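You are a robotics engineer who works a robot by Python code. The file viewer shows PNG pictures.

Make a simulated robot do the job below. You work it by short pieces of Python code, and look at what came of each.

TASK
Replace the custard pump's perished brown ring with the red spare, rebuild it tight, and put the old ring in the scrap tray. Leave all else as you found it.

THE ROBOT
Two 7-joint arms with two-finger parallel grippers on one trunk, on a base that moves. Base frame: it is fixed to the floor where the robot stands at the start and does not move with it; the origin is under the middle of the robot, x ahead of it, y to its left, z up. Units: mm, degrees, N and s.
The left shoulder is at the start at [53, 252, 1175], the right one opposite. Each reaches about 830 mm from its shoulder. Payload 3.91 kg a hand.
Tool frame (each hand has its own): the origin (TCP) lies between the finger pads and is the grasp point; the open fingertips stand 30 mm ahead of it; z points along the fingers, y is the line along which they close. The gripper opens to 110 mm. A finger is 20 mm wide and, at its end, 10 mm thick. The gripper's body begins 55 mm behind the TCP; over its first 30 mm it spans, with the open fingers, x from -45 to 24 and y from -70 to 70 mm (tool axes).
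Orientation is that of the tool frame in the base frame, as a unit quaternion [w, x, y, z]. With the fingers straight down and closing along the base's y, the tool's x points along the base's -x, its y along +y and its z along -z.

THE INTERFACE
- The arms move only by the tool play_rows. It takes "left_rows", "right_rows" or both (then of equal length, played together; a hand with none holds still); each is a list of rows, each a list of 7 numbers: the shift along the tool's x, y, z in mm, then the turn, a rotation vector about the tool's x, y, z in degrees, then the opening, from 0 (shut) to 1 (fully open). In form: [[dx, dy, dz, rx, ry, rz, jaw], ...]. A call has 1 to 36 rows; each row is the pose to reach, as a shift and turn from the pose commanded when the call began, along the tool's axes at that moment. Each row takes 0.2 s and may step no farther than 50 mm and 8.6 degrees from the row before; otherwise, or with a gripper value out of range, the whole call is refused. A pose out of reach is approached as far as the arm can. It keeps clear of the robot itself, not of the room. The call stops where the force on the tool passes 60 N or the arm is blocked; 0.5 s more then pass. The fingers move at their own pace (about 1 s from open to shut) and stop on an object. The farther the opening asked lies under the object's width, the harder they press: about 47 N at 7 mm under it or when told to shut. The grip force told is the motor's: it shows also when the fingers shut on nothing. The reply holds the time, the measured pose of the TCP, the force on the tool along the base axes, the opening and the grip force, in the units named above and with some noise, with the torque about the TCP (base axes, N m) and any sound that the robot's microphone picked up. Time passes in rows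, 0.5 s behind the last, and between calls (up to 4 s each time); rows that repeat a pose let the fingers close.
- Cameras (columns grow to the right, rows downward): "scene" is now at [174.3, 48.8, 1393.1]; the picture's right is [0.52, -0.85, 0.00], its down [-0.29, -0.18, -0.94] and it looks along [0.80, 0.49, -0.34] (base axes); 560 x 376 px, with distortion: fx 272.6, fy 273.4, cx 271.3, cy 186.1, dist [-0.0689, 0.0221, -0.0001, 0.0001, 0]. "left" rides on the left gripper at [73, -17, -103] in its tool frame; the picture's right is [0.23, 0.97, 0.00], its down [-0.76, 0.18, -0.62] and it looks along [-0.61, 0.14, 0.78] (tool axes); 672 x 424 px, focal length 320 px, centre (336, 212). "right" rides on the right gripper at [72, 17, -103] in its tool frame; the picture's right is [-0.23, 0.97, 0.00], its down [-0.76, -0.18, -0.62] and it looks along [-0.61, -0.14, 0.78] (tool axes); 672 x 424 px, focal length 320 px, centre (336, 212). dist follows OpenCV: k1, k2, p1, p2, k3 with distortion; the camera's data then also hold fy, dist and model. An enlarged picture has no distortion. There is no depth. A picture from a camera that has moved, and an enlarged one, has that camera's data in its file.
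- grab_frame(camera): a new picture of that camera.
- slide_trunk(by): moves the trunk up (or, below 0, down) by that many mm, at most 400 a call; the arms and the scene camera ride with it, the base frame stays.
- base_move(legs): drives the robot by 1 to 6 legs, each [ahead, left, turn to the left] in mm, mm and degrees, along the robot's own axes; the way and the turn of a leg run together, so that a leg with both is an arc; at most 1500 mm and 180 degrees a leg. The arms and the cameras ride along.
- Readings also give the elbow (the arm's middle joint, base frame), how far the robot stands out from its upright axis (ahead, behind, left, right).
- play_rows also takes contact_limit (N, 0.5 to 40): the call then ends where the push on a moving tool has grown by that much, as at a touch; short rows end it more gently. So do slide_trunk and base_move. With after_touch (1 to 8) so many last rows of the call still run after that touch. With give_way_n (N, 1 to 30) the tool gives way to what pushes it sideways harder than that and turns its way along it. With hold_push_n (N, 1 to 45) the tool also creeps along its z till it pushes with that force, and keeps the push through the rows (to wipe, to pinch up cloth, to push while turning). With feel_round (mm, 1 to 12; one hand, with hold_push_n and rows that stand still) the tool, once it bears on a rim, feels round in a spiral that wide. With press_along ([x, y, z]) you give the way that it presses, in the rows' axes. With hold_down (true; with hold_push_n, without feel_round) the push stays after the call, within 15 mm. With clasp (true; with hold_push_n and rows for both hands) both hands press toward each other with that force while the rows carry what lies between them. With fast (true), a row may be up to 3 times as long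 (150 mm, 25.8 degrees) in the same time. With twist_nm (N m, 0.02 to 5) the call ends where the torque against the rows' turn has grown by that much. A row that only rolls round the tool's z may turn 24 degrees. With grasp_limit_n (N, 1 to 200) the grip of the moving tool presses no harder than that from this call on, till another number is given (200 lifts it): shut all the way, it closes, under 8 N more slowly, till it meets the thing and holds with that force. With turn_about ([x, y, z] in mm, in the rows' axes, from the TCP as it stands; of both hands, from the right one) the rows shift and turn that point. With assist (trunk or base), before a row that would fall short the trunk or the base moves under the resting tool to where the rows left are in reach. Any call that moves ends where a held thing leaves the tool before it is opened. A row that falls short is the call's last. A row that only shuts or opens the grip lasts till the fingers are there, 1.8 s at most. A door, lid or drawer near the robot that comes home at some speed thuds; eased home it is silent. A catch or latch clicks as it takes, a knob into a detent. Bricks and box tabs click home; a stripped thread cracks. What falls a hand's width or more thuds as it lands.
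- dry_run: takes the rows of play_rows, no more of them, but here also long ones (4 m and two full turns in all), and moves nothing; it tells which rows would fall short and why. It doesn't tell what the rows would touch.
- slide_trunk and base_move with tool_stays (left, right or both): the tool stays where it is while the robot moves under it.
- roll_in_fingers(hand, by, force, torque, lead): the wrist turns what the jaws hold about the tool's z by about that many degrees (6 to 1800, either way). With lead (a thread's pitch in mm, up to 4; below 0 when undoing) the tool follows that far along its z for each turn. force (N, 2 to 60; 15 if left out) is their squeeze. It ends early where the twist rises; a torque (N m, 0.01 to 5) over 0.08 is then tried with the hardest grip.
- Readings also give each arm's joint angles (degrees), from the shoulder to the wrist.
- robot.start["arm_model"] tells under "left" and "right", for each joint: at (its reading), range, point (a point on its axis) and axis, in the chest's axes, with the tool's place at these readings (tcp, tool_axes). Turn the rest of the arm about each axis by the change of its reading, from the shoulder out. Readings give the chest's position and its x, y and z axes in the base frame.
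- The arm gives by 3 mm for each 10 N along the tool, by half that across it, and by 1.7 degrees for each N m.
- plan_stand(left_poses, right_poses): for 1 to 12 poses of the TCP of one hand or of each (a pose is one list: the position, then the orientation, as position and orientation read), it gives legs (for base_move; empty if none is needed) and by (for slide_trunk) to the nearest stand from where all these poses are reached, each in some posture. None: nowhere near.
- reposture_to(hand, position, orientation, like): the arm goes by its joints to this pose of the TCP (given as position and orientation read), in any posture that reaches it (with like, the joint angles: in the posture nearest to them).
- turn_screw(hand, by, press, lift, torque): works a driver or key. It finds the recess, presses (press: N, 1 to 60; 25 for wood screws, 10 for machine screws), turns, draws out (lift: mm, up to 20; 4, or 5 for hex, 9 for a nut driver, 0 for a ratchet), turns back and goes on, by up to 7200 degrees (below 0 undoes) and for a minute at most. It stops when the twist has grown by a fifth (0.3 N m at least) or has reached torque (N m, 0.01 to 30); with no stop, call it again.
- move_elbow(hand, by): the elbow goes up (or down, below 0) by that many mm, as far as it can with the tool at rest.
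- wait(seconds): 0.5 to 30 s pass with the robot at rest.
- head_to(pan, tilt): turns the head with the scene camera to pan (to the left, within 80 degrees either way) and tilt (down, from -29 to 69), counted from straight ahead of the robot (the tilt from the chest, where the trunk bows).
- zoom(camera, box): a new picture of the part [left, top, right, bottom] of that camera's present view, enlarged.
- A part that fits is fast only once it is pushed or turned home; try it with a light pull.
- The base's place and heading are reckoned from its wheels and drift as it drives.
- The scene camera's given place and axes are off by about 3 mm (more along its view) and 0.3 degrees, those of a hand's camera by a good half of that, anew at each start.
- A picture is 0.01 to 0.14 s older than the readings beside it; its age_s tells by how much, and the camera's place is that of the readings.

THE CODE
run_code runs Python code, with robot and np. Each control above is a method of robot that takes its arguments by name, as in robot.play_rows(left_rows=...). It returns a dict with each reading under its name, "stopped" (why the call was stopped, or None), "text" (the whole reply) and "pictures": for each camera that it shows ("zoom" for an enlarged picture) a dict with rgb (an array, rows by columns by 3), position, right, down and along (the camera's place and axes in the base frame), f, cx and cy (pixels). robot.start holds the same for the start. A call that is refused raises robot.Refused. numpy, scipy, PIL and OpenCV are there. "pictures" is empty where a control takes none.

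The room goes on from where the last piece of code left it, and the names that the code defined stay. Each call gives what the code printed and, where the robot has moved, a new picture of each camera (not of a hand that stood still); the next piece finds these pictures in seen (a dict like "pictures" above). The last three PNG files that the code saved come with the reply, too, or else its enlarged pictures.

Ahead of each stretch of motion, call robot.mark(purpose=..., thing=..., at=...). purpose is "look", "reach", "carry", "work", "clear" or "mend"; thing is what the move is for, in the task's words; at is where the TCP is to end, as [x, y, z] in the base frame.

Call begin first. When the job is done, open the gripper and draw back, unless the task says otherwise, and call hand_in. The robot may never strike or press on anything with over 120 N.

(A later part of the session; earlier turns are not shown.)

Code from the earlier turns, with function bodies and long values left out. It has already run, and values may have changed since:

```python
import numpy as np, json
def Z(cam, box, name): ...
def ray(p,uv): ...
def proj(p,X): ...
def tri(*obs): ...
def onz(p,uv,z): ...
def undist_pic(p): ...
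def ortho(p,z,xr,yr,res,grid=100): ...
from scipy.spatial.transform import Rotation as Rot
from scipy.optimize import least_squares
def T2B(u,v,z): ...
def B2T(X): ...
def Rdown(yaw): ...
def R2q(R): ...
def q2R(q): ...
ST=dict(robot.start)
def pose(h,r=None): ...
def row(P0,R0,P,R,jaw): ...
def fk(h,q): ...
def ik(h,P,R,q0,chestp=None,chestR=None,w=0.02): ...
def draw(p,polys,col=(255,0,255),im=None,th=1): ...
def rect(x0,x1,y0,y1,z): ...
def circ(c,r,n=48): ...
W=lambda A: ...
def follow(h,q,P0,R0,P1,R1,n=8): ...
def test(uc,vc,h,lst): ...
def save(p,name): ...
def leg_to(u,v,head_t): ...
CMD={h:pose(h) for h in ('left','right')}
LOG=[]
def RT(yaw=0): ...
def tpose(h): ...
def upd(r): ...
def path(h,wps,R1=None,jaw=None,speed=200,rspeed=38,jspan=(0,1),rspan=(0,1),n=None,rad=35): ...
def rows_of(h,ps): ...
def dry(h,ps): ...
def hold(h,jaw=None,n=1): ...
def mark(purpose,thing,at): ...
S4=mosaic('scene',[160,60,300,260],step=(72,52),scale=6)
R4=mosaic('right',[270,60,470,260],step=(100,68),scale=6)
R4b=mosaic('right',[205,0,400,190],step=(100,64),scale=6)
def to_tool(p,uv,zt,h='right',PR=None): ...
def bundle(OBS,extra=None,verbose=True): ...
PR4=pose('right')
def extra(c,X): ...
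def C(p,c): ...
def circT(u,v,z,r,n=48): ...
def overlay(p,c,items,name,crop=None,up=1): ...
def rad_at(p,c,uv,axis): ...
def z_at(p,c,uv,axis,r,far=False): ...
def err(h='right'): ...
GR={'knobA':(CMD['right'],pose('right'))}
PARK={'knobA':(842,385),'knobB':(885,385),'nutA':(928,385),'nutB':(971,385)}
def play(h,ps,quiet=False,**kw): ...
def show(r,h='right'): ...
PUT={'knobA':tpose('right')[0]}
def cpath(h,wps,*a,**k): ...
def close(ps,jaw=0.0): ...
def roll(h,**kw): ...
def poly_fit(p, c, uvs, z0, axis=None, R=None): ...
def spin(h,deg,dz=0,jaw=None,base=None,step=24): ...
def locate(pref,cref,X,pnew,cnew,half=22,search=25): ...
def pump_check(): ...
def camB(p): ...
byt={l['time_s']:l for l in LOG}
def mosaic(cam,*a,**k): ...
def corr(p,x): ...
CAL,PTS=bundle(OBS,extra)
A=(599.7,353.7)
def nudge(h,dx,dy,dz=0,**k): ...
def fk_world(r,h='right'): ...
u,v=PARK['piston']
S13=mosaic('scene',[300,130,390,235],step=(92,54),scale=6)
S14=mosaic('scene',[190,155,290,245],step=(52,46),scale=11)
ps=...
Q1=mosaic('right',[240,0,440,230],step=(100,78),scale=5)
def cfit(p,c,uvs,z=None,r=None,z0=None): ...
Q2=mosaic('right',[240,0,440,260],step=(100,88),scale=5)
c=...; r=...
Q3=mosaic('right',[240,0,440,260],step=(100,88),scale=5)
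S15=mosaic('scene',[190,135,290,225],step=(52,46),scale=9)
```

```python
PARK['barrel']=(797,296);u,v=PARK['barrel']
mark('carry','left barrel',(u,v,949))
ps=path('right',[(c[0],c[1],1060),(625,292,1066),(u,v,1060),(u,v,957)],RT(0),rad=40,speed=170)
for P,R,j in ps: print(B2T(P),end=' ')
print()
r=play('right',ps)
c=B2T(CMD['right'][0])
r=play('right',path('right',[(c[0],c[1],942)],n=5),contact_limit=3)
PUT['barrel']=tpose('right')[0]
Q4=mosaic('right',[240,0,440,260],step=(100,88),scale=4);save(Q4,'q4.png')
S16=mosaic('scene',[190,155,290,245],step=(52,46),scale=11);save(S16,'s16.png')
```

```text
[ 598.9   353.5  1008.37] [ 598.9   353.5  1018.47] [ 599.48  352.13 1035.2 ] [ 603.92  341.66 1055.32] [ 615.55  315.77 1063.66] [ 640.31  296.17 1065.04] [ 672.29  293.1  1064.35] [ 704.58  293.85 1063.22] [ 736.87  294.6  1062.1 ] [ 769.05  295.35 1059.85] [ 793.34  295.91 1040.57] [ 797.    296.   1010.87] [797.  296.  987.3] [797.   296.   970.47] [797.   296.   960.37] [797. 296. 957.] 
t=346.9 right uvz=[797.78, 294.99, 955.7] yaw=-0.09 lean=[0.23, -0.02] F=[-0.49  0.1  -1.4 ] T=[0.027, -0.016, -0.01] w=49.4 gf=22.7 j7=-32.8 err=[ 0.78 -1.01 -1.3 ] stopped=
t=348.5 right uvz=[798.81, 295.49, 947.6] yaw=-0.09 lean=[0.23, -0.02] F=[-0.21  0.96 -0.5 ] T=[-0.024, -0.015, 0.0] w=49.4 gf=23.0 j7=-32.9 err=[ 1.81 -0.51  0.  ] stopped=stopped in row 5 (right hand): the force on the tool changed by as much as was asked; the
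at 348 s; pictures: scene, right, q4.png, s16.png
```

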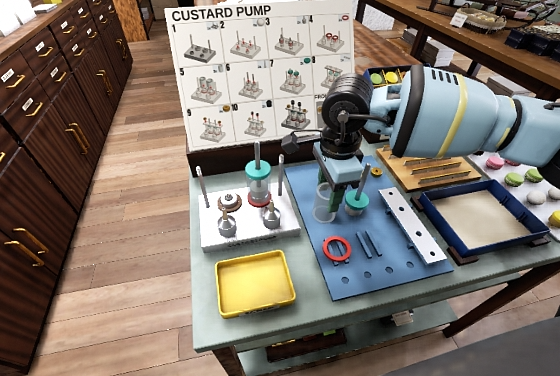

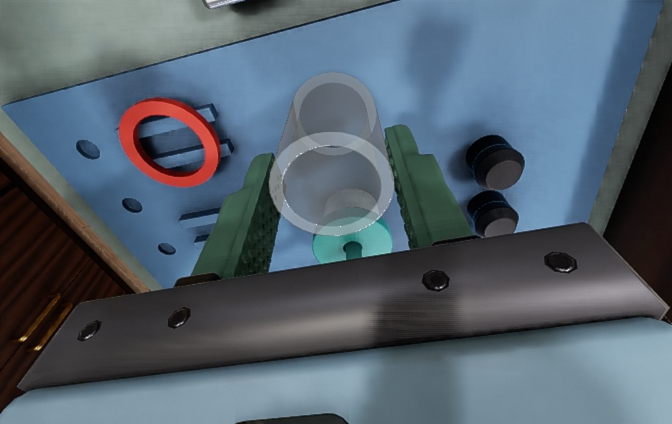

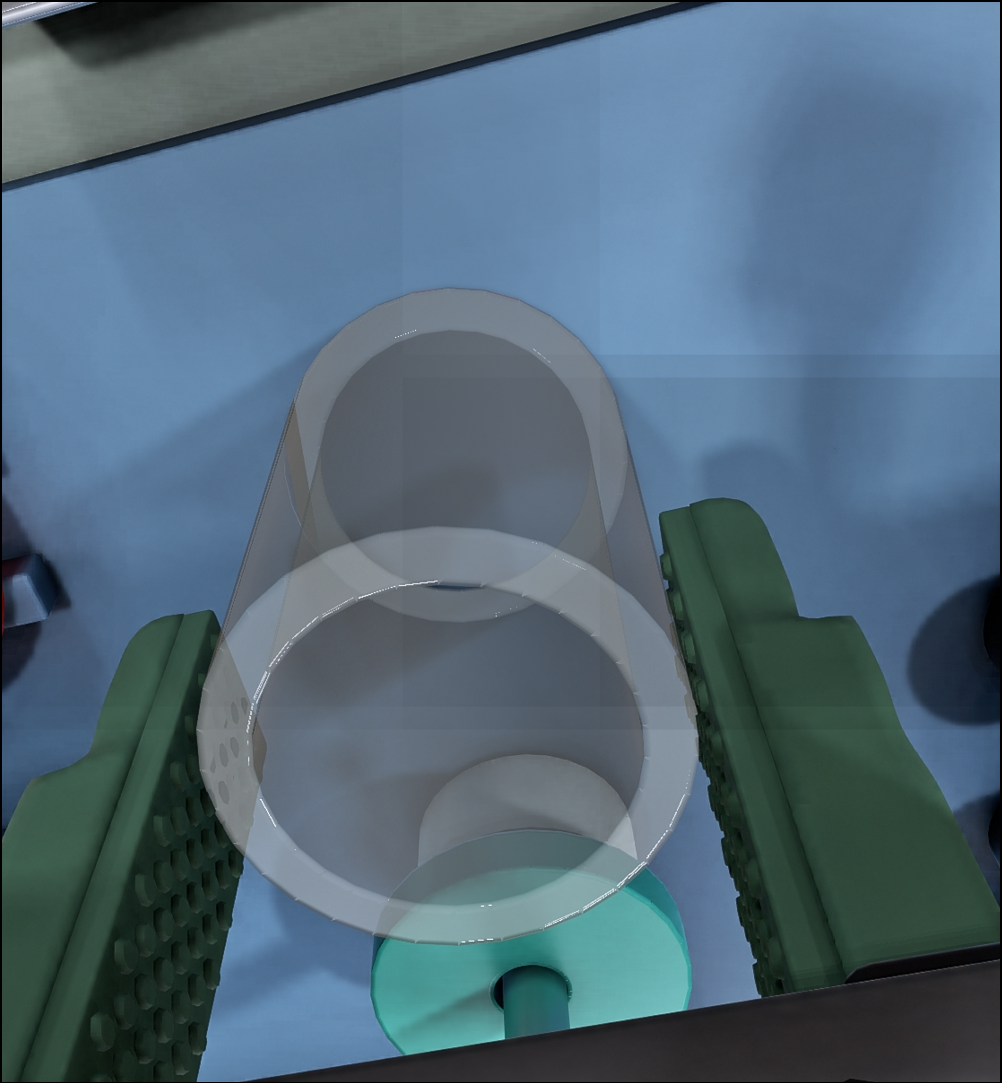

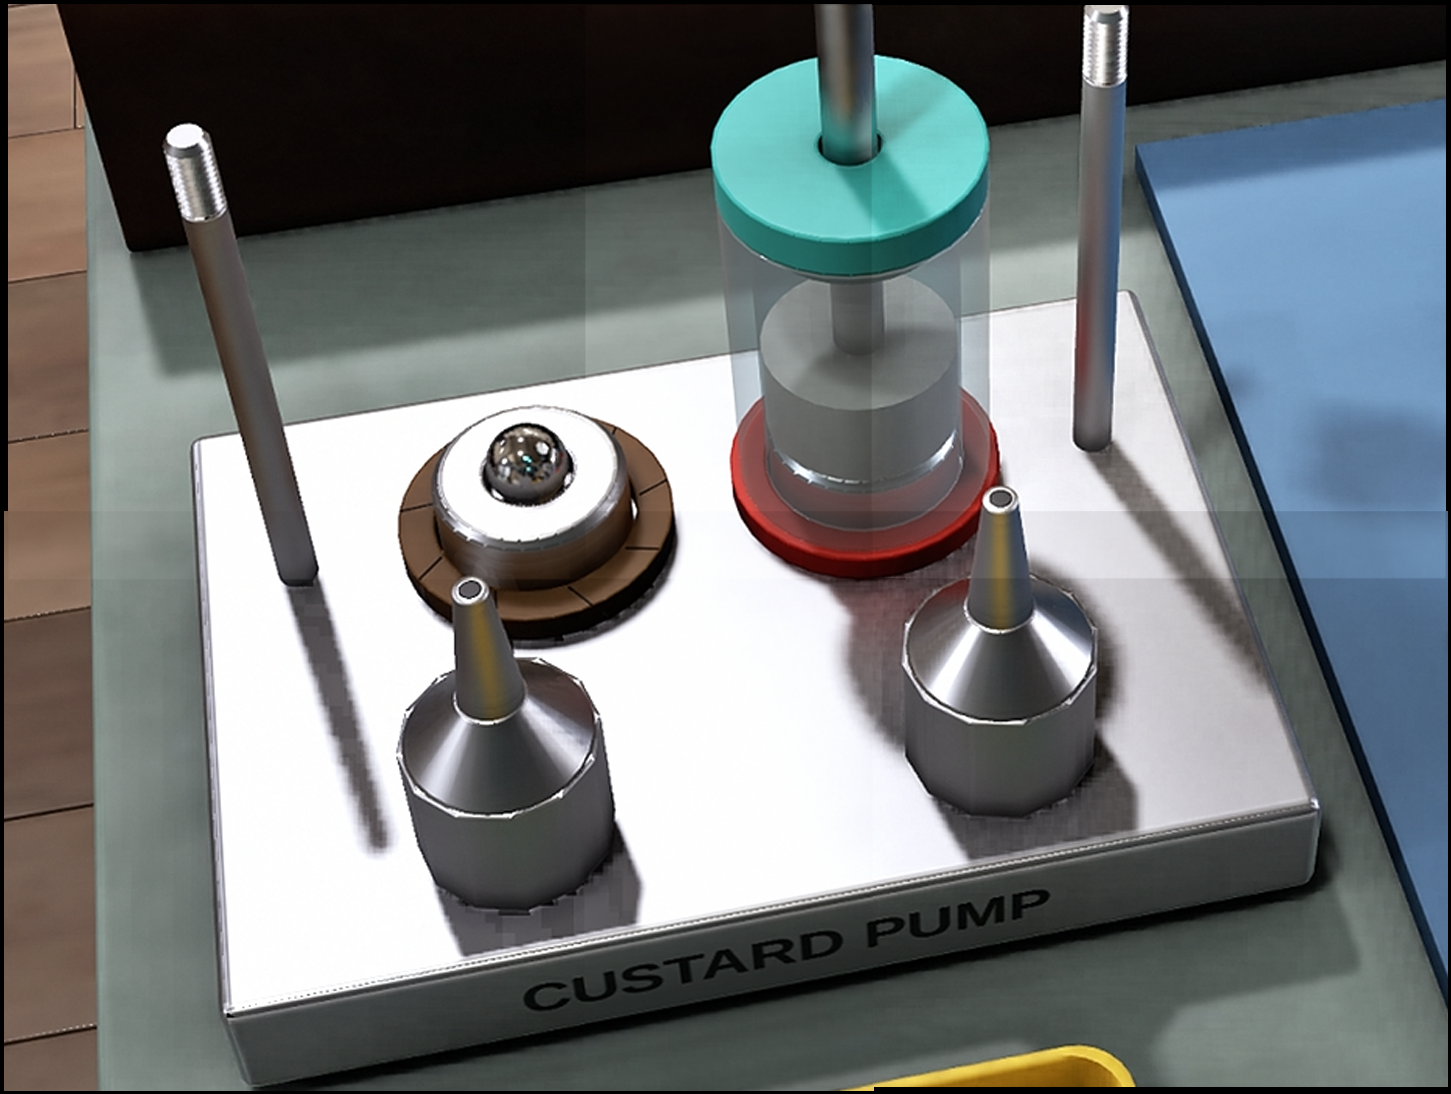

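```python
def tool_ray(p,uv,t,h='right'):
    P,R=pose(h,byt[t]);o,d=ray(C(p,'s'),uv);return R.T@(o-P),R.T@d
byt={l['time_s']:l for l in LOG}
for p,uv,t in[(S4,(520,138),14.4),(S4,(445,143),14.4),(S15,(581,42),343.4),(S15,(492,57),343.4),(S4,(452,244),14.4),(S4,(243,265),14.4)]:
    o,d=tool_ray(p,uv,t)
    print(uv,[o+d*(y-o[1])/d[1] for y in(-55,-30,-15,0)])
R8=mosaic('right',[100,80,250,200],step=(76,62),scale=7);save(R8,'r8.png')
ps=path('left',[(430,260,1190),(A[0],A[1],1120)],RT(0),jaw=68/110,rad=150,speed=230)
print(len(ps),dry('left',ps))
ps2=ps+[(T2B(A[0],A[1],922),RT(0),68/110)]
print(dry('left',ps2))
```

```text
(520, 138) [array([-37.22, -55.  , -78.03]), array([-40.23, -30.  , -66.72]), array([-42.04, -15.  , -59.93]), array([-43.85,   0.  , -53.15])]
(445, 143) [array([-21.1 , -55.  , -78.48]), array([-22.95, -30.  , -67.2 ]), array([-24.05, -15.  , -60.43]), array([-25.16,   0.  , -53.67])]
(581, 42) [array([-38.64, -55.  , -90.42]), array([-41.6 , -30.  , -72.22]), array([-43.38, -15.  , -61.3 ]), array([-45.15,   0.  , -50.38])]
(492, 57) [array([-23.36, -55.  , -89.74]), array([-25.2 , -30.  , -71.49]), array([-26.31, -15.  , -60.54]), array([-27.41,   0.  , -49.59])]
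(452, 244) [array([-20.24, -55.  , -55.42]), array([-22.02, -30.  , -42.46]), array([-23.08, -15.  , -34.69]), array([-24.15,   0.  , -26.92])]
(243, 265) [array([ 25.52, -55.  , -55.61]), array([ 27.06, -30.  , -42.67]), array([ 27.99, -15.  , -34.91]), array([ 28.91,   0.  , -27.14])]
19 left hand would fall short: row 12, 13, 14, 15, 16, 17, 18, 19 (row 12: joint 2 at its end (1 is at the shoulder); short by 33.0 mm and 4.0 degrees; another posture of the arm reaches the last pose; with assist the robot looks for a place from which the rows are in reach)
left hand would fall short: row 12, 13, 14, 15, 16, 17, 18, 19, 20 (row 12: joint 2 at its end (1 is at the shoulder); short by 33.0 mm and 4.0 degrees; another posture of the arm reaches the last pose; with assist the robot looks for a place from which the rows are in reach)
at 348 s; pictures: scene, r8.png
```

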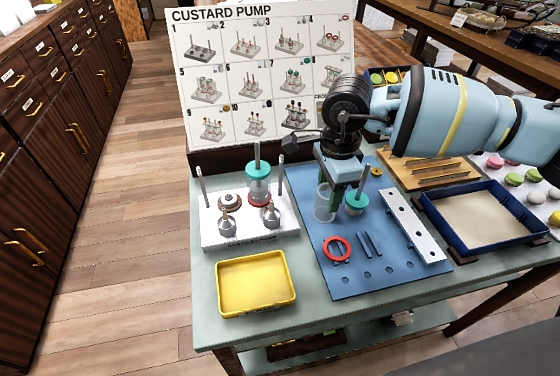

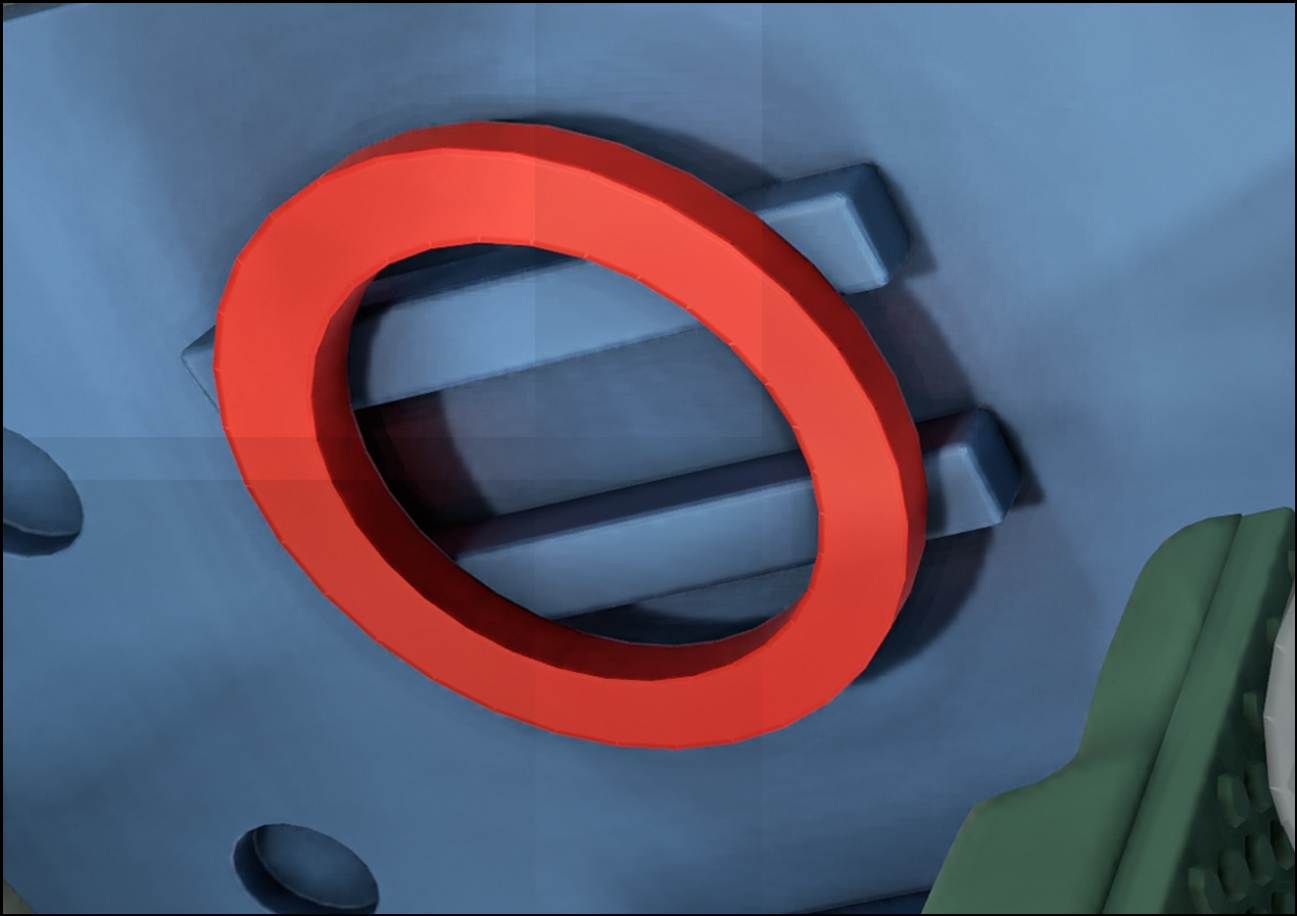

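```python
print('spare outer',cfit(R8,'r',[(215,370),(270,215),(445,149),(665,200),(835,340),(907,530),(865,668),(680,748),(435,680),(280,540)],r=26.6,z0=884))
print('spare free',cfit(R8,'r',[(215,370),(270,215),(445,149),(665,200),(835,340),(907,530),(865,668),(680,748),(435,680),(280,540)],z=883.5))
print('spare inner',cfit(R8,'r',[(310,385),(380,268),(480,243),(640,277),(768,383),(822,520),(800,620),(655,681),(480,635),(340,490)],z=883.5))
for uv in [(838,193),(880,288),(183,355),(962,447),(998,523)]: print('rib top corner',B2T(onz(C(R8,'r'),uv,877.5)))
print('rib foot',B2T(onz(C(R8,'r'),(985,407),871)),B2T(onz(C(R8,'r'),(873,163),871)))
print('barrel foot',cfit(Q4,'r',[(284,455),(455,288),(627,455),(460,621),(330,340),(580,340)],r=24.8,z0=871),'top',cfit(Q4,'r',[(198,735),(445,527),(697,740),(455,944),(280,880),(620,890)],r=24.8,z0=945))
def RL(yaw=0,tilt=0):  # tilt>0: the top of the hand leans toward the camera side
    return RT(yaw)@Rot.from_rotvec([0,-np.radians(tilt),0]).as_matrix()
print(B2T(RL(0,4)[:,2]))
Rc=np.array(ST['chest axes']).T;pc=np.array(ST['chest position'])
qL,e=ik('left',T2B(585,345,1125),RL(0,4),np.array([118,12,88,65,85,-95,90.]));print(qL,e)
q0=np.array(ST['left_joint angles'])
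for s in np.linspace(0,1,11):
    p,R,pts=fk('left',q0+(qL-q0)*s);print(round(s,1),B2T(Rc@p+pc),B2T(Rc@R[:,2]),'elbow',B2T(Rc@pts[3]+pc),'wrist',B2T(Rc@pts[5]+pc))
q2,e=follow('left',qL,T2B(585,345,1125),RL(0,4),T2B(599,353,921),RL(0,4));print(q2,e)
print('head',B2T(seen['scene']['position']),'right',ST['right_joint angles'])
```

```text
spare outer [788.39 203.23 885.99  26.6    0.11]
spare free [789.32 201.55 883.5   27.     0.11]
spare inner [789.47 201.66 883.5   19.94   0.17]
rib top corner [774.51 231.05 877.5 ]
rib top corner [782.4  230.64 877.5 ]
rib top corner [774.39 172.5  877.5 ]
rib top corner [796.86 230.87 877.5 ]
rib top corner [804.21 230.72 877.5 ]
rib foot [796.45 231.35 871.  ] [774.7  231.84 871.  ]
barrel foot [798.27 296.05 871.18  24.8    0.03] top [798.26 295.79 944.88  24.8    0.33]
[ 0.07 -0.   -1.  ]
[129.28   2.86 -90.79  58.38 105.95 -95.02 -34.45] 0.004973987519583341
0.0 [  71.84  113.21 1248.18] [ 0.  0. -1.] elbow [  43.22 -177.72 1339.08] wrist [  71.74  113.14 1438.17]
0.1 [  36.24  116.36 1199.09] [ 0.21  0.06 -0.98] elbow [  14.57 -183.54 1274.37] wrist [  -2.98  104.17 1384.59]
0.2 [  29.89  138.32 1142.2 ] [ 0.39  0.1  -0.92] elbow [   0.46 -166.65 1209.84] wrist [ -44.19  119.59 1316.15]
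0.3 [  54.23  177.56 1090.26] [ 0.54  0.09 -0.84] elbow [   1.57 -129.01 1154.19] wrist [ -47.94  160.29 1249.52]
0.4 [ 106.7   226.91 1053.34] [ 0.64  0.04 -0.77] elbow [  17.76  -75.72 1114.67] wrist [ -14.61  219.25 1199.37]
0.5 [ 181.15  276.33 1036.24] [ 0.68 -0.04 -0.73] elbow [  48.16  -14.22 1096.01] wrist [  51.34  284.15 1174.75]
0.6 [ 269.01  316.5  1037.92] [ 0.67 -0.13 -0.73] elbow [  91.14   46.93 1099.73] wrist [ 142.32  341.19 1177.34]
0.7 [ 360.75  341.87 1053.1 ] [ 0.59 -0.2  -0.78] elbow [ 144.52   99.39 1124.01] wrist [ 248.91  379.09 1202.12]
0.8 [ 447.66  352.09 1075.19] [ 0.45 -0.21 -0.87] elbow [ 205.65  136.28 1164.08] wrist [ 361.42  391.7  1239.79]
0.9 [ 523.41  351.19 1099.49] [ 0.27 -0.15 -0.95] elbow [ 271.61  153.15 1213.07] wrist [ 471.19  378.8  1280.07]
1.0 [ 585.02  344.99 1125.02] [ 0.07 -0.   -1.  ] elbow [ 339.41  148.5  1263.14] wrist [ 571.76  344.99 1314.55]
[106.89   1.52 -90.53  58.91  87.09 -82.76 -33.74] 0.0032640588678562762
head [ 601.68  -46.63 1348.  ] right [110.2, 43.4, -91.4, 99.2, -92.9, 86.9, -32.9]
at 348 s; pictures: none, as the robot has not moved
```

```python
TILT=3
def ring_tcp(cu,cv,ztip):   # TCP for a ring centred at (cu,cv), lowest fingertip corner at ztip
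    R=RL(0,TILT);z=B2T(R[:,2]);x=B2T(R[:,0])
    P=np.array([cu,cv,0])-27*z+2.5*x;P[2]=ztip-(30*z+10*x)[2];return P
SP=(789.3,201.6);gs=ring_tcp(*SP,878.5);print(gs)
mark('clear','left barrel',(u,v,990))
r=play('right',hold('right',64/110))
mark('reach','red spare ring',gs)
ps=path('right',[(797,296,1000),(gs[0],gs[1],1000),(gs[0],gs[1],gs[2]+22)],RL(0,TILT),jaw=68/110,rad=28,speed=150,rspan=(0.3,0.9))
r=play('right',ps)
T1=mosaic('right',[240,50,440,230],step=(100,62),scale=5);save(T1,'t1.png')
qL,e=ik('left',T2B(580,345,1130),RL(0,TILT),qL);print(qL,e)
mark('reach','perished brown ring',ring_tcp(*A,891.5))
r=upd(robot.reposture_to(hand='left',position=[float(x) for x in T2B(580,345,1130)],orientation=[float(x) for x in R2q(RL(0,TILT))],like=[float(x) for x in qL]))
CMD['left']=(T2B(580,345,1130),RL(0,TILT));show(r,'left');print(r['left_joint angles']);show(r,'right')
L1=mosaic('left',[240,0,440,260],step=(100,88),scale=5);save(L1,'l1.png')
```

```text
[785.39 201.6  908.98]
t=349.0 right uvz=[798.81, 295.49, 947.6] yaw=-0.09 lean=[0.23, -0.02] F=[ 0.24  0.15 -0.7 ] T=[-0.022, -0.006, 0.01] w=64.3 gf=0.1 j7=-32.9 err=[ 1.81 -0.51  0.  ] stopped=
    left_mean force : [0.11, 0.27, -0.11]
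    right_mean force : [-0.26, 0.08, -0.12]
t=351.4 right uvz=[786.25, 200.66, 931.0] yaw=-0.21 lean=[2.77, 0.05] F=[-0.63 -0.07 -0.6 ] T=[0.022, 0.006, 0.01] w=67.3 gf=0.1 j7=-16.7 err=[ 0.86 -0.94  0.02] stopped=
[129.89   2.64 -91.44  57.4  106.3  -95.96 -35.27] 0.005195441912725572
t=356.9 left uvz=[579.24, 344.73, 1129.7] yaw=-0.10 lean=[2.77, 0.06] F=[0.41 0.02 0.2 ] T=[0.004, -0.031, 0.0] w=109.9 gf=0.0 j7=-34.8 err=[-0.76 -0.27 -0.3 ] stopped=
[128.4, 2.9, -89.2, 57.9, 104.1, -97.1, -34.8]
t=356.9 right uvz=[786.03, 200.6, 931.5] yaw=-0.21 lean=[2.77, 0.05] F=[-0.36 -0.74  0.  ] T=[-0.006, -0.029, -0.02] w=67.3 gf=0.0 j7=-16.6 err=[ 0.64 -1.    0.52] stopped=
at 357 s; pictures: scene, right, left, t1.png, l1.png
```

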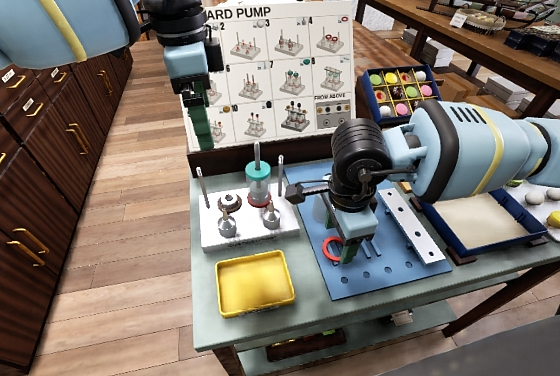

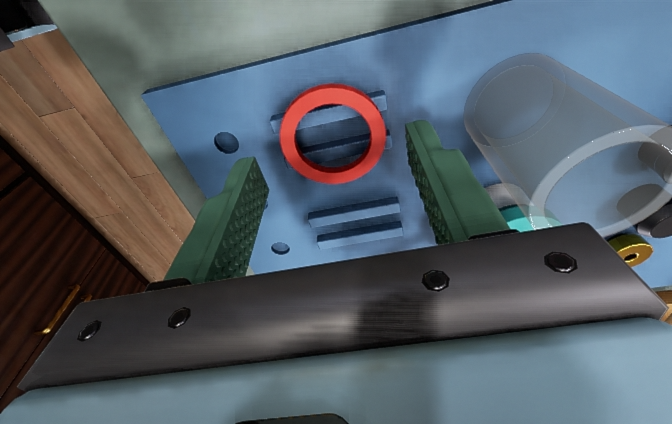

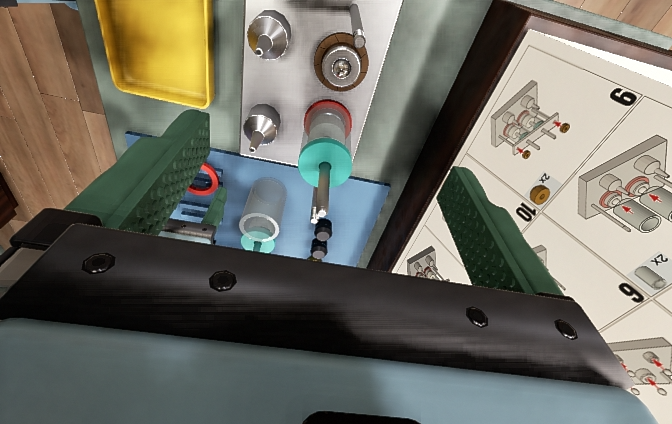

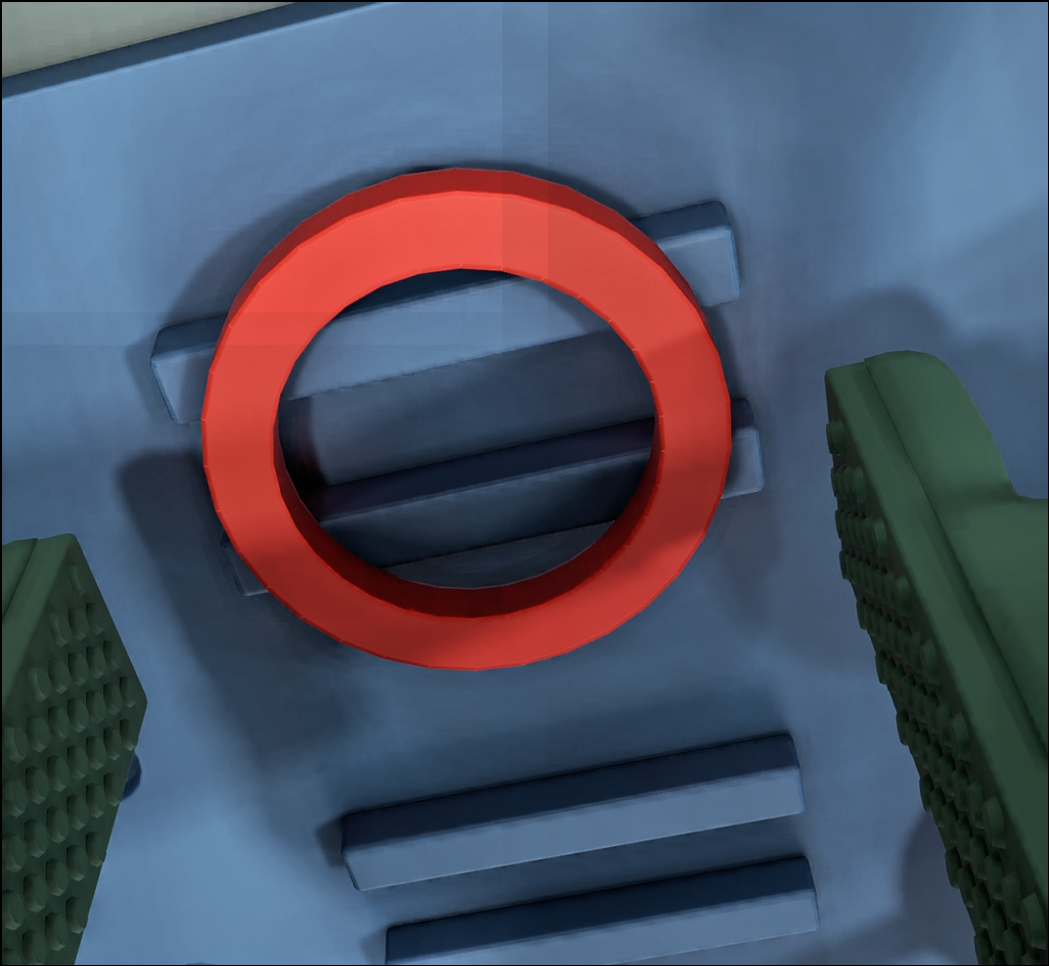

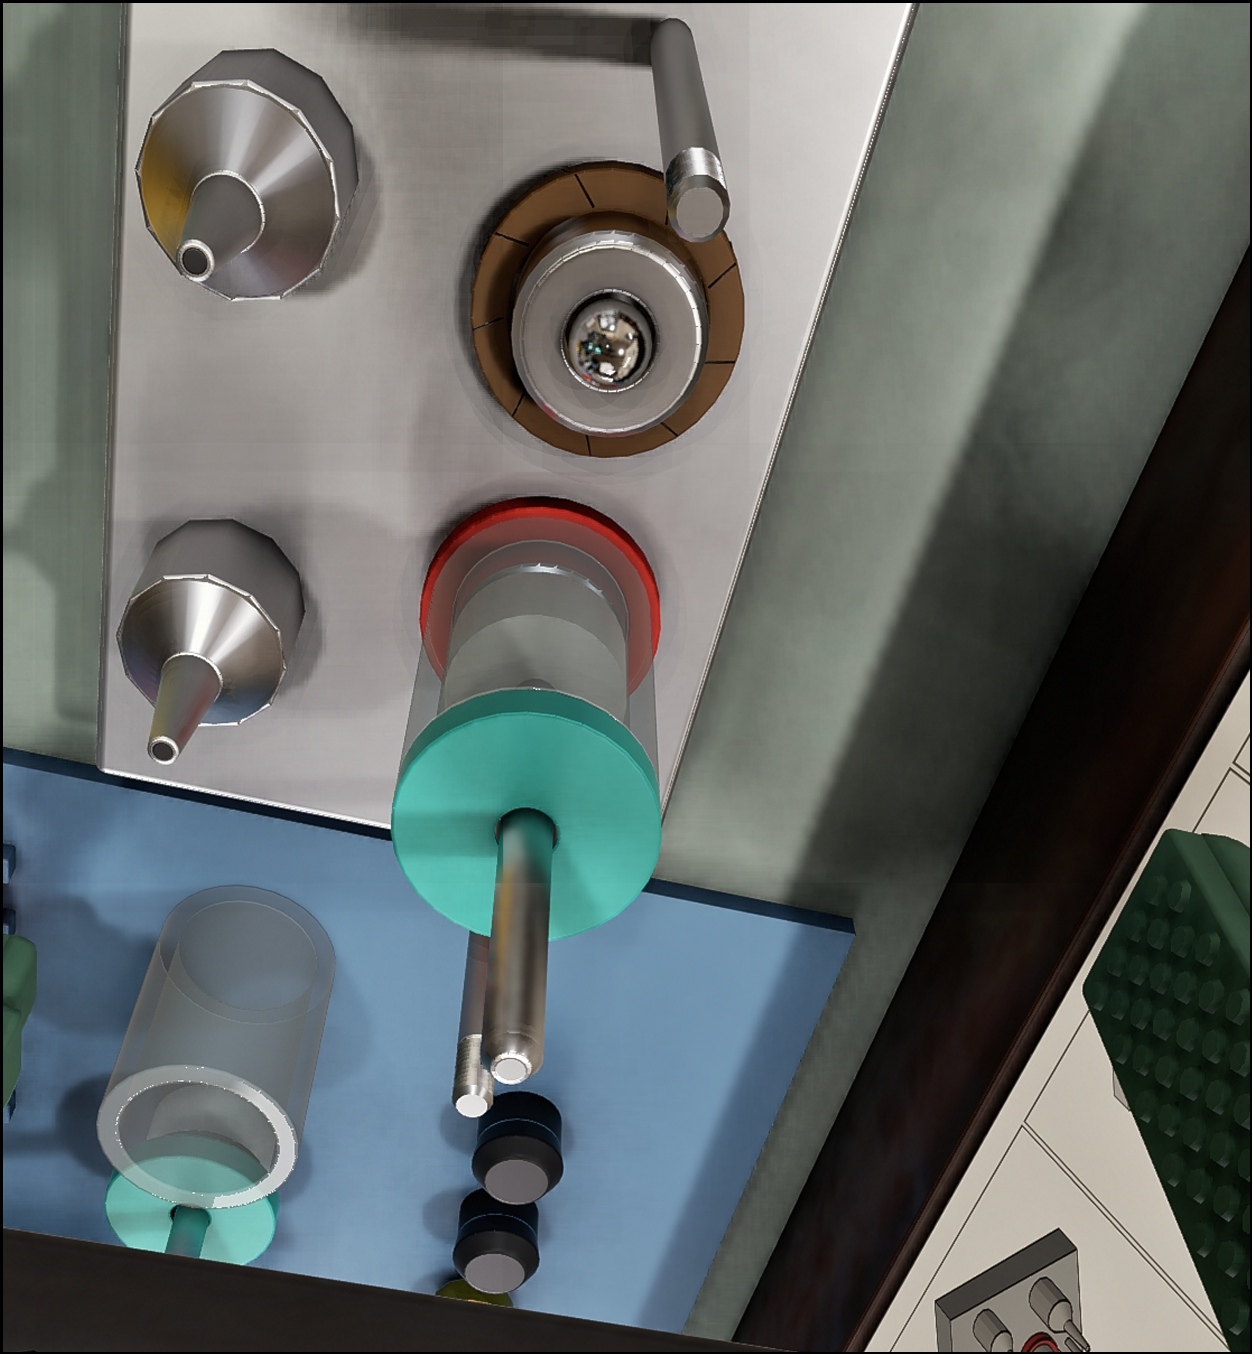

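```python
q=C(L1,'l')
for n,uv in [('studA',(700,210)),('nozA',(195,260)),('nozB',(163,749)),('rodB',(511,1069)),('studB',(472,1104))]:
    print(n,B2T(onz(q,uv,PTS[n][2])),B2T(PTS[n]))
print('spigot',cfit(L1,'l',[(521,340),(612,246),(700,340),(612,433),(548,272),(675,272)],z=908.5))
print('brown',cfit(L1,'l',[(473,320),(610,165),(744,305),(610,457),(512,416),(678,434),(495,235),(735,263)],z=897))
print('spare',cfit(T1,'r',[(203,430),(460,192),(731,420),(470,671),(260,280),(660,265),(690,560),(300,615)],z=883.5),cfit(T1,'r',[(274,440),(465,268),(663,425),(470,617),(320,330),(610,325)],r=19.95,z0=883.5))
LF=mosaic('left',[170,95,480,225],step=(156,66),scale=4);save(LF,'lf.png')
```

```text
studA [ 549.77  352.06 1005.63] [ 552.84  353.92 1005.63]
nozA [584.49 282.19 959.6 ] [587.64 283.95 959.6 ]
nozB [673.67 282.19 959.66] [677.67 283.79 959.66]
rodB [ 662.95  352.1  1045.55] [ 665.23  353.92 1045.55]
studB [ 708.67  351.87 1005.59] [ 712.22  353.56 1005.59]
spigot [596.9  352.13 908.5   17.14   0.09]
brown [596.34 351.45 897.    26.7    0.24]
spare [788.77 201.21 883.5   26.92   0.11] [789.51 201.1  882.16  19.95   0.09]
at 357 s; pictures: lf.png
```

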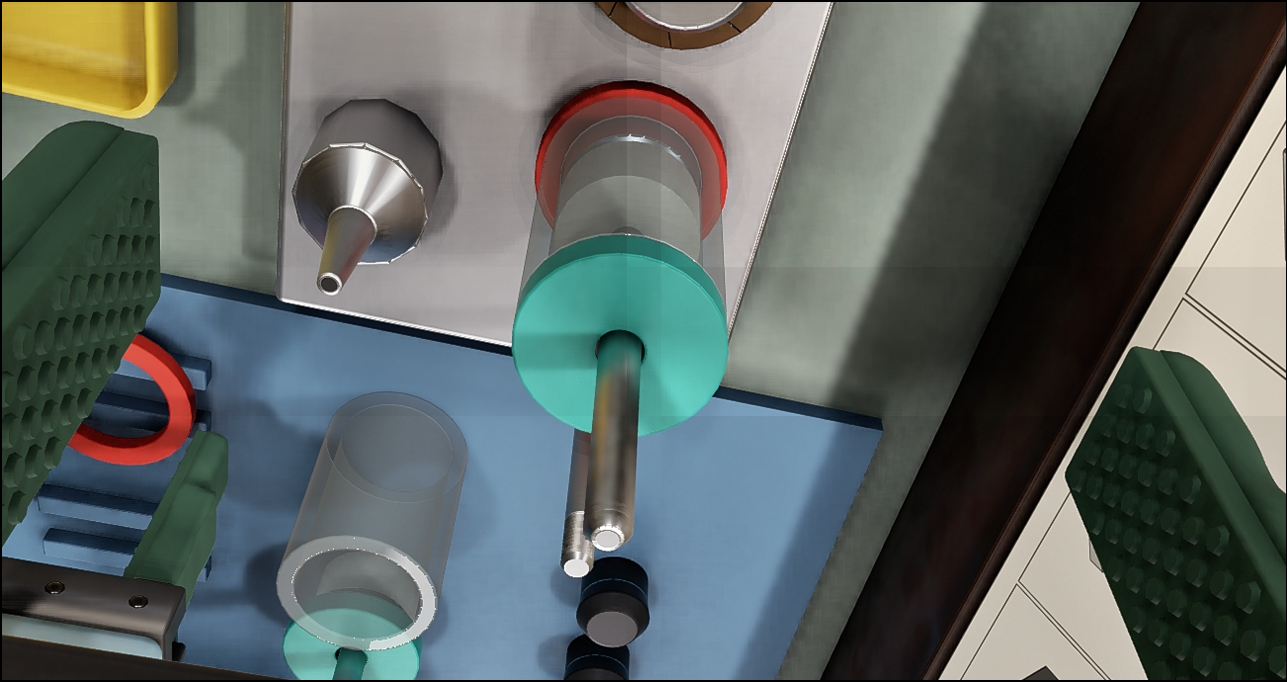

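```python
q=C(LF,'l')
tips=[to_tool(q,uv,30,h='left') for uv in [(158,137),(160,296),(1133,347),(1066,476)]];print(tips)
# the right camera shows the same corners at x=+9.0 / -10.4, symmetric in y
off=np.array([(-0.7-np.mean([t[0] for t in tips])),-np.mean([t[1] for t in tips]),0]);print(off)
CAL['l']=np.r_[off,0,0,0]
ringL=cfit(L1,'l',[(473,320),(610,165),(744,305),(610,457),(512,416),(678,434),(495,235),(735,263)],z=897);print(ringL)
gl=ring_tcp(ringL[0],ringL[1],891.5);print(gl)
ps=path('left',[(gl[0],gl[1],1060),(gl[0],gl[1],950)],jaw=68/110,jspan=(0,0.55),rad=30,speed=140)
print(dry('left',ps))
r=play('left',ps)
L2=mosaic('left',[230,40,440,260],step=(106,74),scale=5);save(L2,'l2.png')
S17=mosaic('scene',[180,115,290,235],step=(56,42),scale=9);save(S17,'s17.png')
```

```text
[array([  9.94, -57.7 ,  30.  ]), array([ -9.51, -57.73,  30.  ]), array([ 9.87, 55.18, 30.  ]), array([-9.61, 55.34, 30.  ])]
[-0.87  1.23  0.  ]
[597.22 352.68 897.    26.7    0.24]
[593.31 352.68 921.98]
every row is in reach
t=359.4 left uvz=[592.3, 353.45, 950.5] yaw=-0.20 lean=[2.86, -0.19] F=[ 0.43 -0.4  -0.2 ] T=[-0.031, -0.004, -0.03] w=67.8 gf=0.1 j7=-33.7 err=[-1.02  0.76  0.5 ] stopped=
at 359 s; pictures: scene, left, l2.png, s17.png
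```

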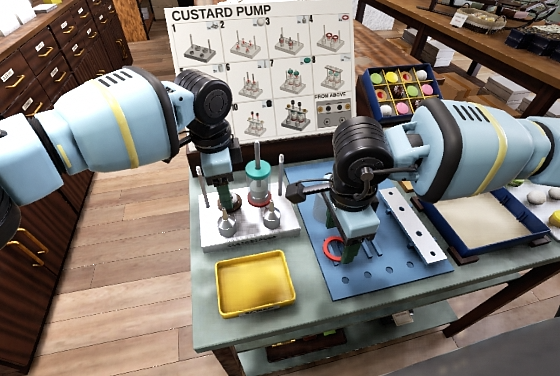

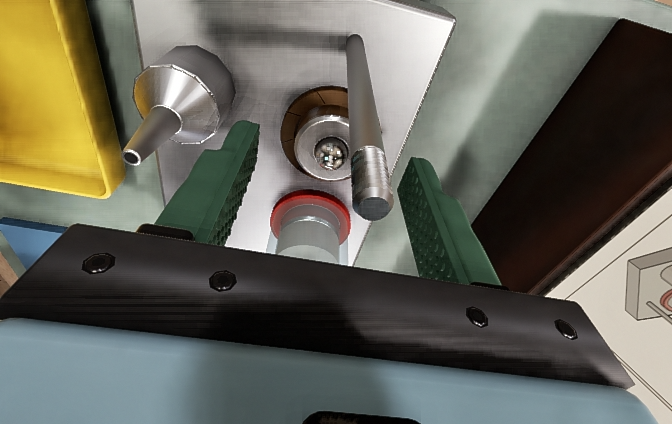

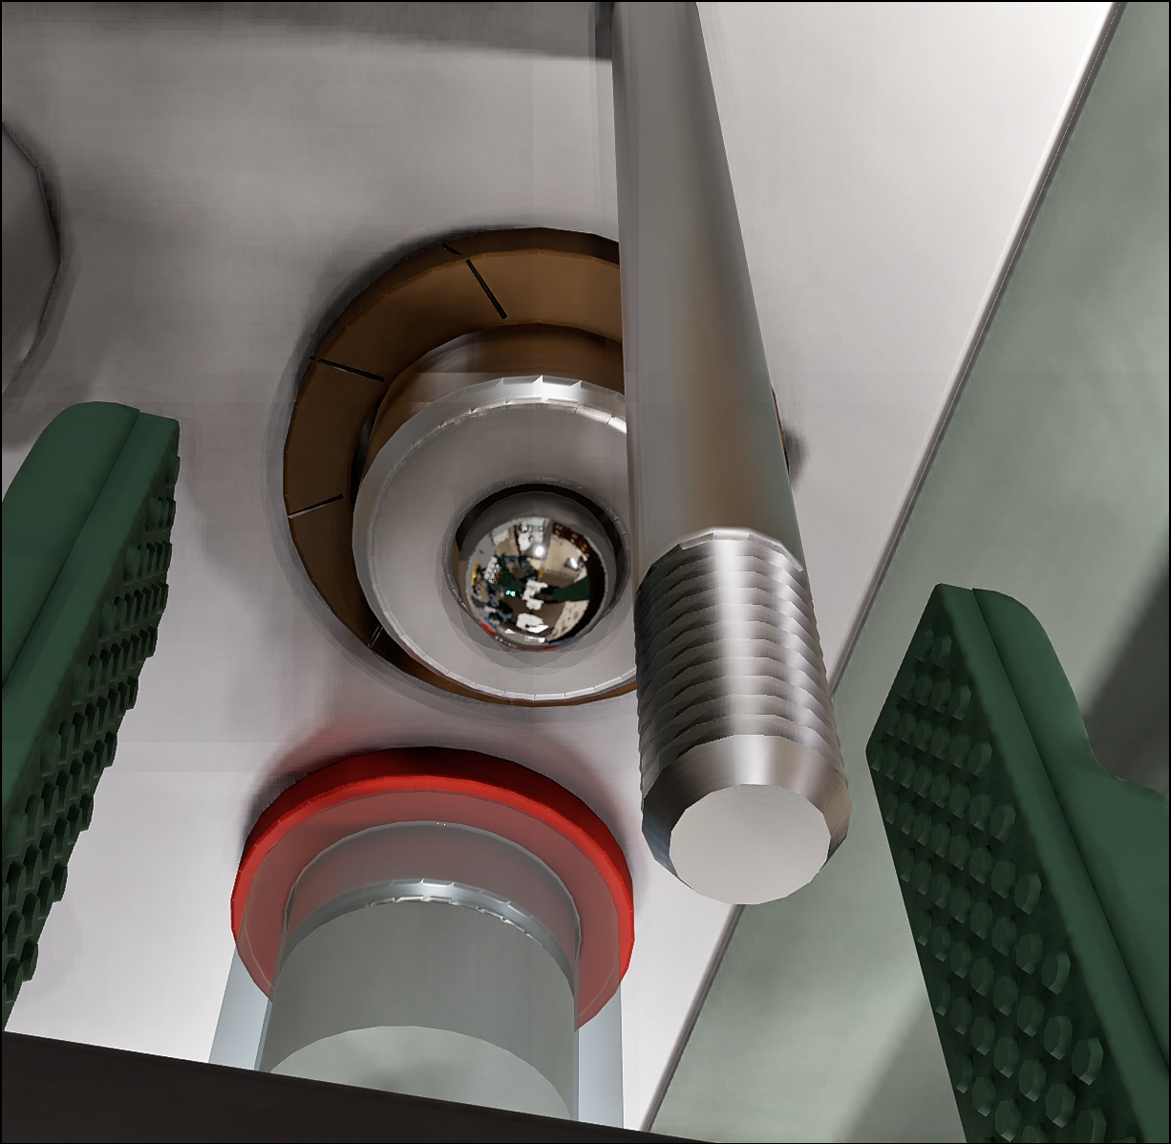

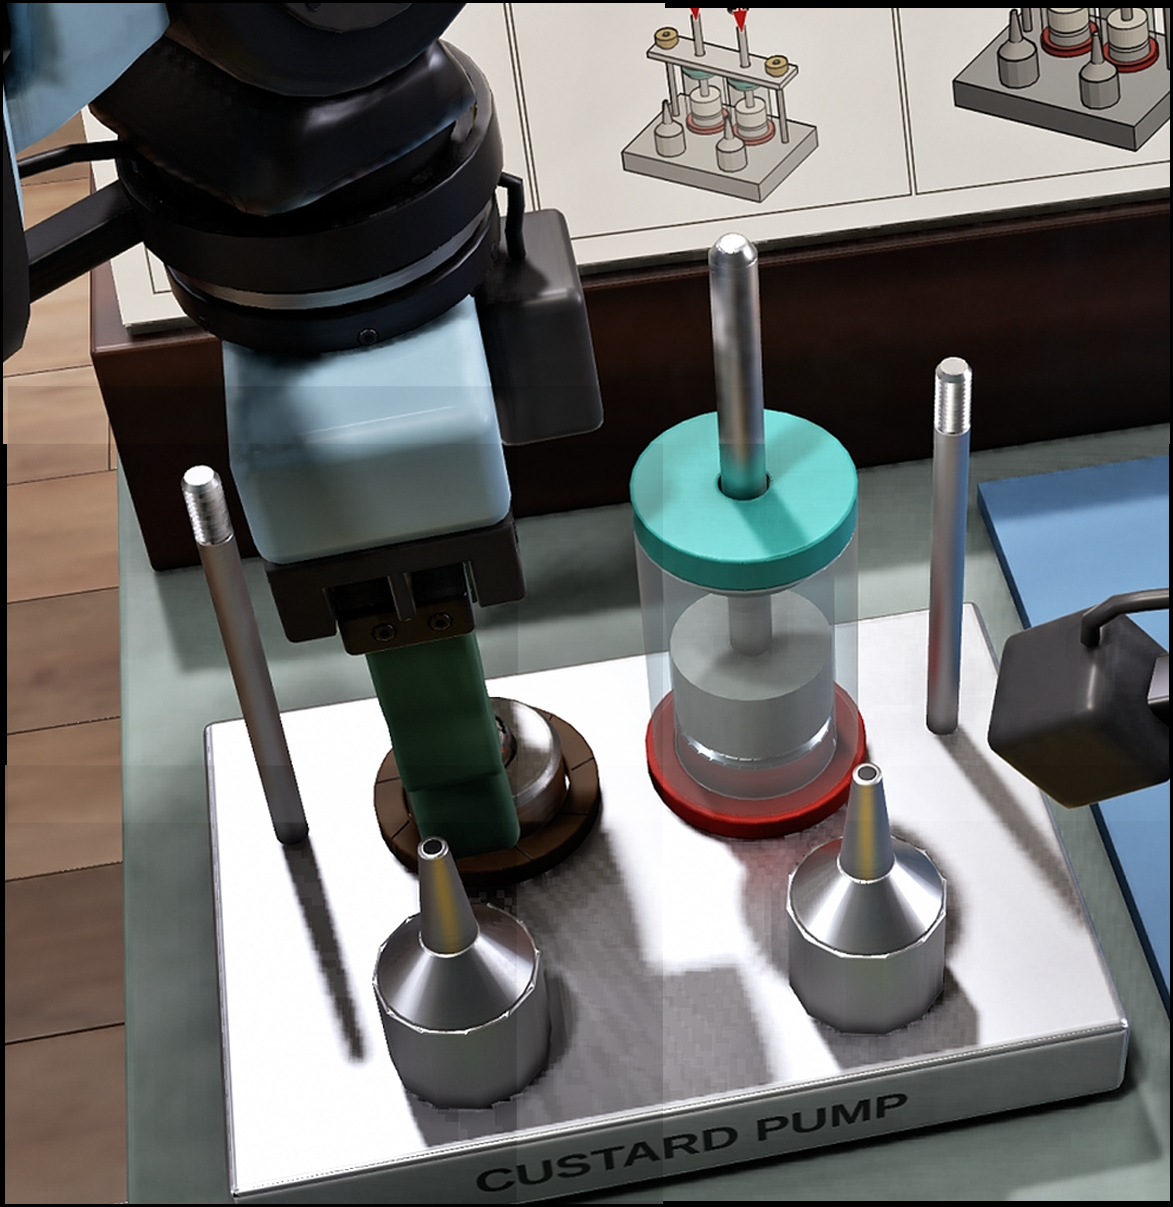

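```python
def to_tool_x(p,uv,xt,PR):
    P,R=PR;o,d=ray(p,uv);o=R.T@(o-P);d=R.T@d;return o+d*(xt-o[0])/d[0]
print('finger outline (half opening 25)',[to_tool_x(C(R4,'r'),uv,8,PR4) for uv in[(850,392),(925,563),(1007,563),(1090,750),(1250,1047)]])
print('brown',cfit(L2,'l',[(288,517),(316,358),(467,258),(600,256),(372,646),(510,705),(786,450)],z=897))
print('seat',cfit(L2,'l',[(447,570),(540,480),(630,560),(540,652)],z=908.5),'spigot',cfit(L2,'l',[(368,550),(420,445),(540,400),(620,420),(430,665),(535,697),(610,685)],z=908.5))
print('stud',B2T(onz(C(L2,'l'),(750,843),1005.6)),to_tool(C(L2,'l'),(750,843),-55,h='left'))
print('nozzle',cfit(R4b,'r',[(191,377),(215,316),(267,280),(333,283),(392,318),(431,379),(435,449),(413,503),(362,534),(298,530)],z=925))
print(rad_at(S16,'s',(396,752),B2T(PTS['nozA'])[:2]),rad_at(S16,'s',(608,745),B2T(PTS['nozA'])[:2]))
```

```text
finger outline (half opening 25) [array([ 8.  , 35.56, 30.03]), array([ 8.  , 35.67,  4.19]), array([ 8.  , 40.23,  2.24]), array([  8.  ,  39.75, -18.06]), array([  8.  ,  40.3 , -41.33])]
brown [597.49 352.37 897.    26.71   0.14]
seat [598.83 353.23 908.5    9.66   0.35] spigot [597.76 352.91 908.5   17.08   0.16]
stud [ 550.69  352.82 1005.6 ] [ 37.28  -0.27 -55.  ]
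nozzle [586.84 285.44 925.    17.55   0.13]
(17.67264599037458, 921.5760027369346) (18.49316679786048, 911.7017420432668)
at 359 s; pictures: none, as the robot has not moved
```

```python
c=B2T(CMD['left'][0]);tgt=np.array([c[0]+0.6,c[1]-0.4])
r=play('left',path('left',[(*tgt,930)],jaw=62/110,speed=60))
r=play('left',path('left',[(*tgt,917)],n=6),contact_limit=3)
L3=mosaic('left',[230,60,440,260],step=(106,68),scale=5);save(L3,'l3.png')
S18=mosaic('scene',[180,135,290,235],step=(56,50),scale=9);save(S18,'s18.png')
```

```text
t=360.3 left uvz=[594.99, 351.66, 930.0] yaw=-0.20 lean=[2.86, -0.19] F=[-0.69 -0.37 -0.2 ] T=[0.012, 0.008, -0.02] w=61.7 gf=0.1 j7=-33.6 err=[ 1.07 -0.63  0.  ] stopped=
t=362.0 left uvz=[594.63, 351.43, 920.3] yaw=-0.09 lean=[2.87, -0.07] F=[-0.04  0.31  1.  ] T=[-0.012, -0.008, 0.01] w=61.7 gf=0.8 j7=-33.6 err=[ 0.72 -0.86  0.  ] stopped=stopped in row 6 (left hand): the force on the tool changed by as much as was asked; the c
at 362 s; pictures: scene, left, l3.png, s18.png
```

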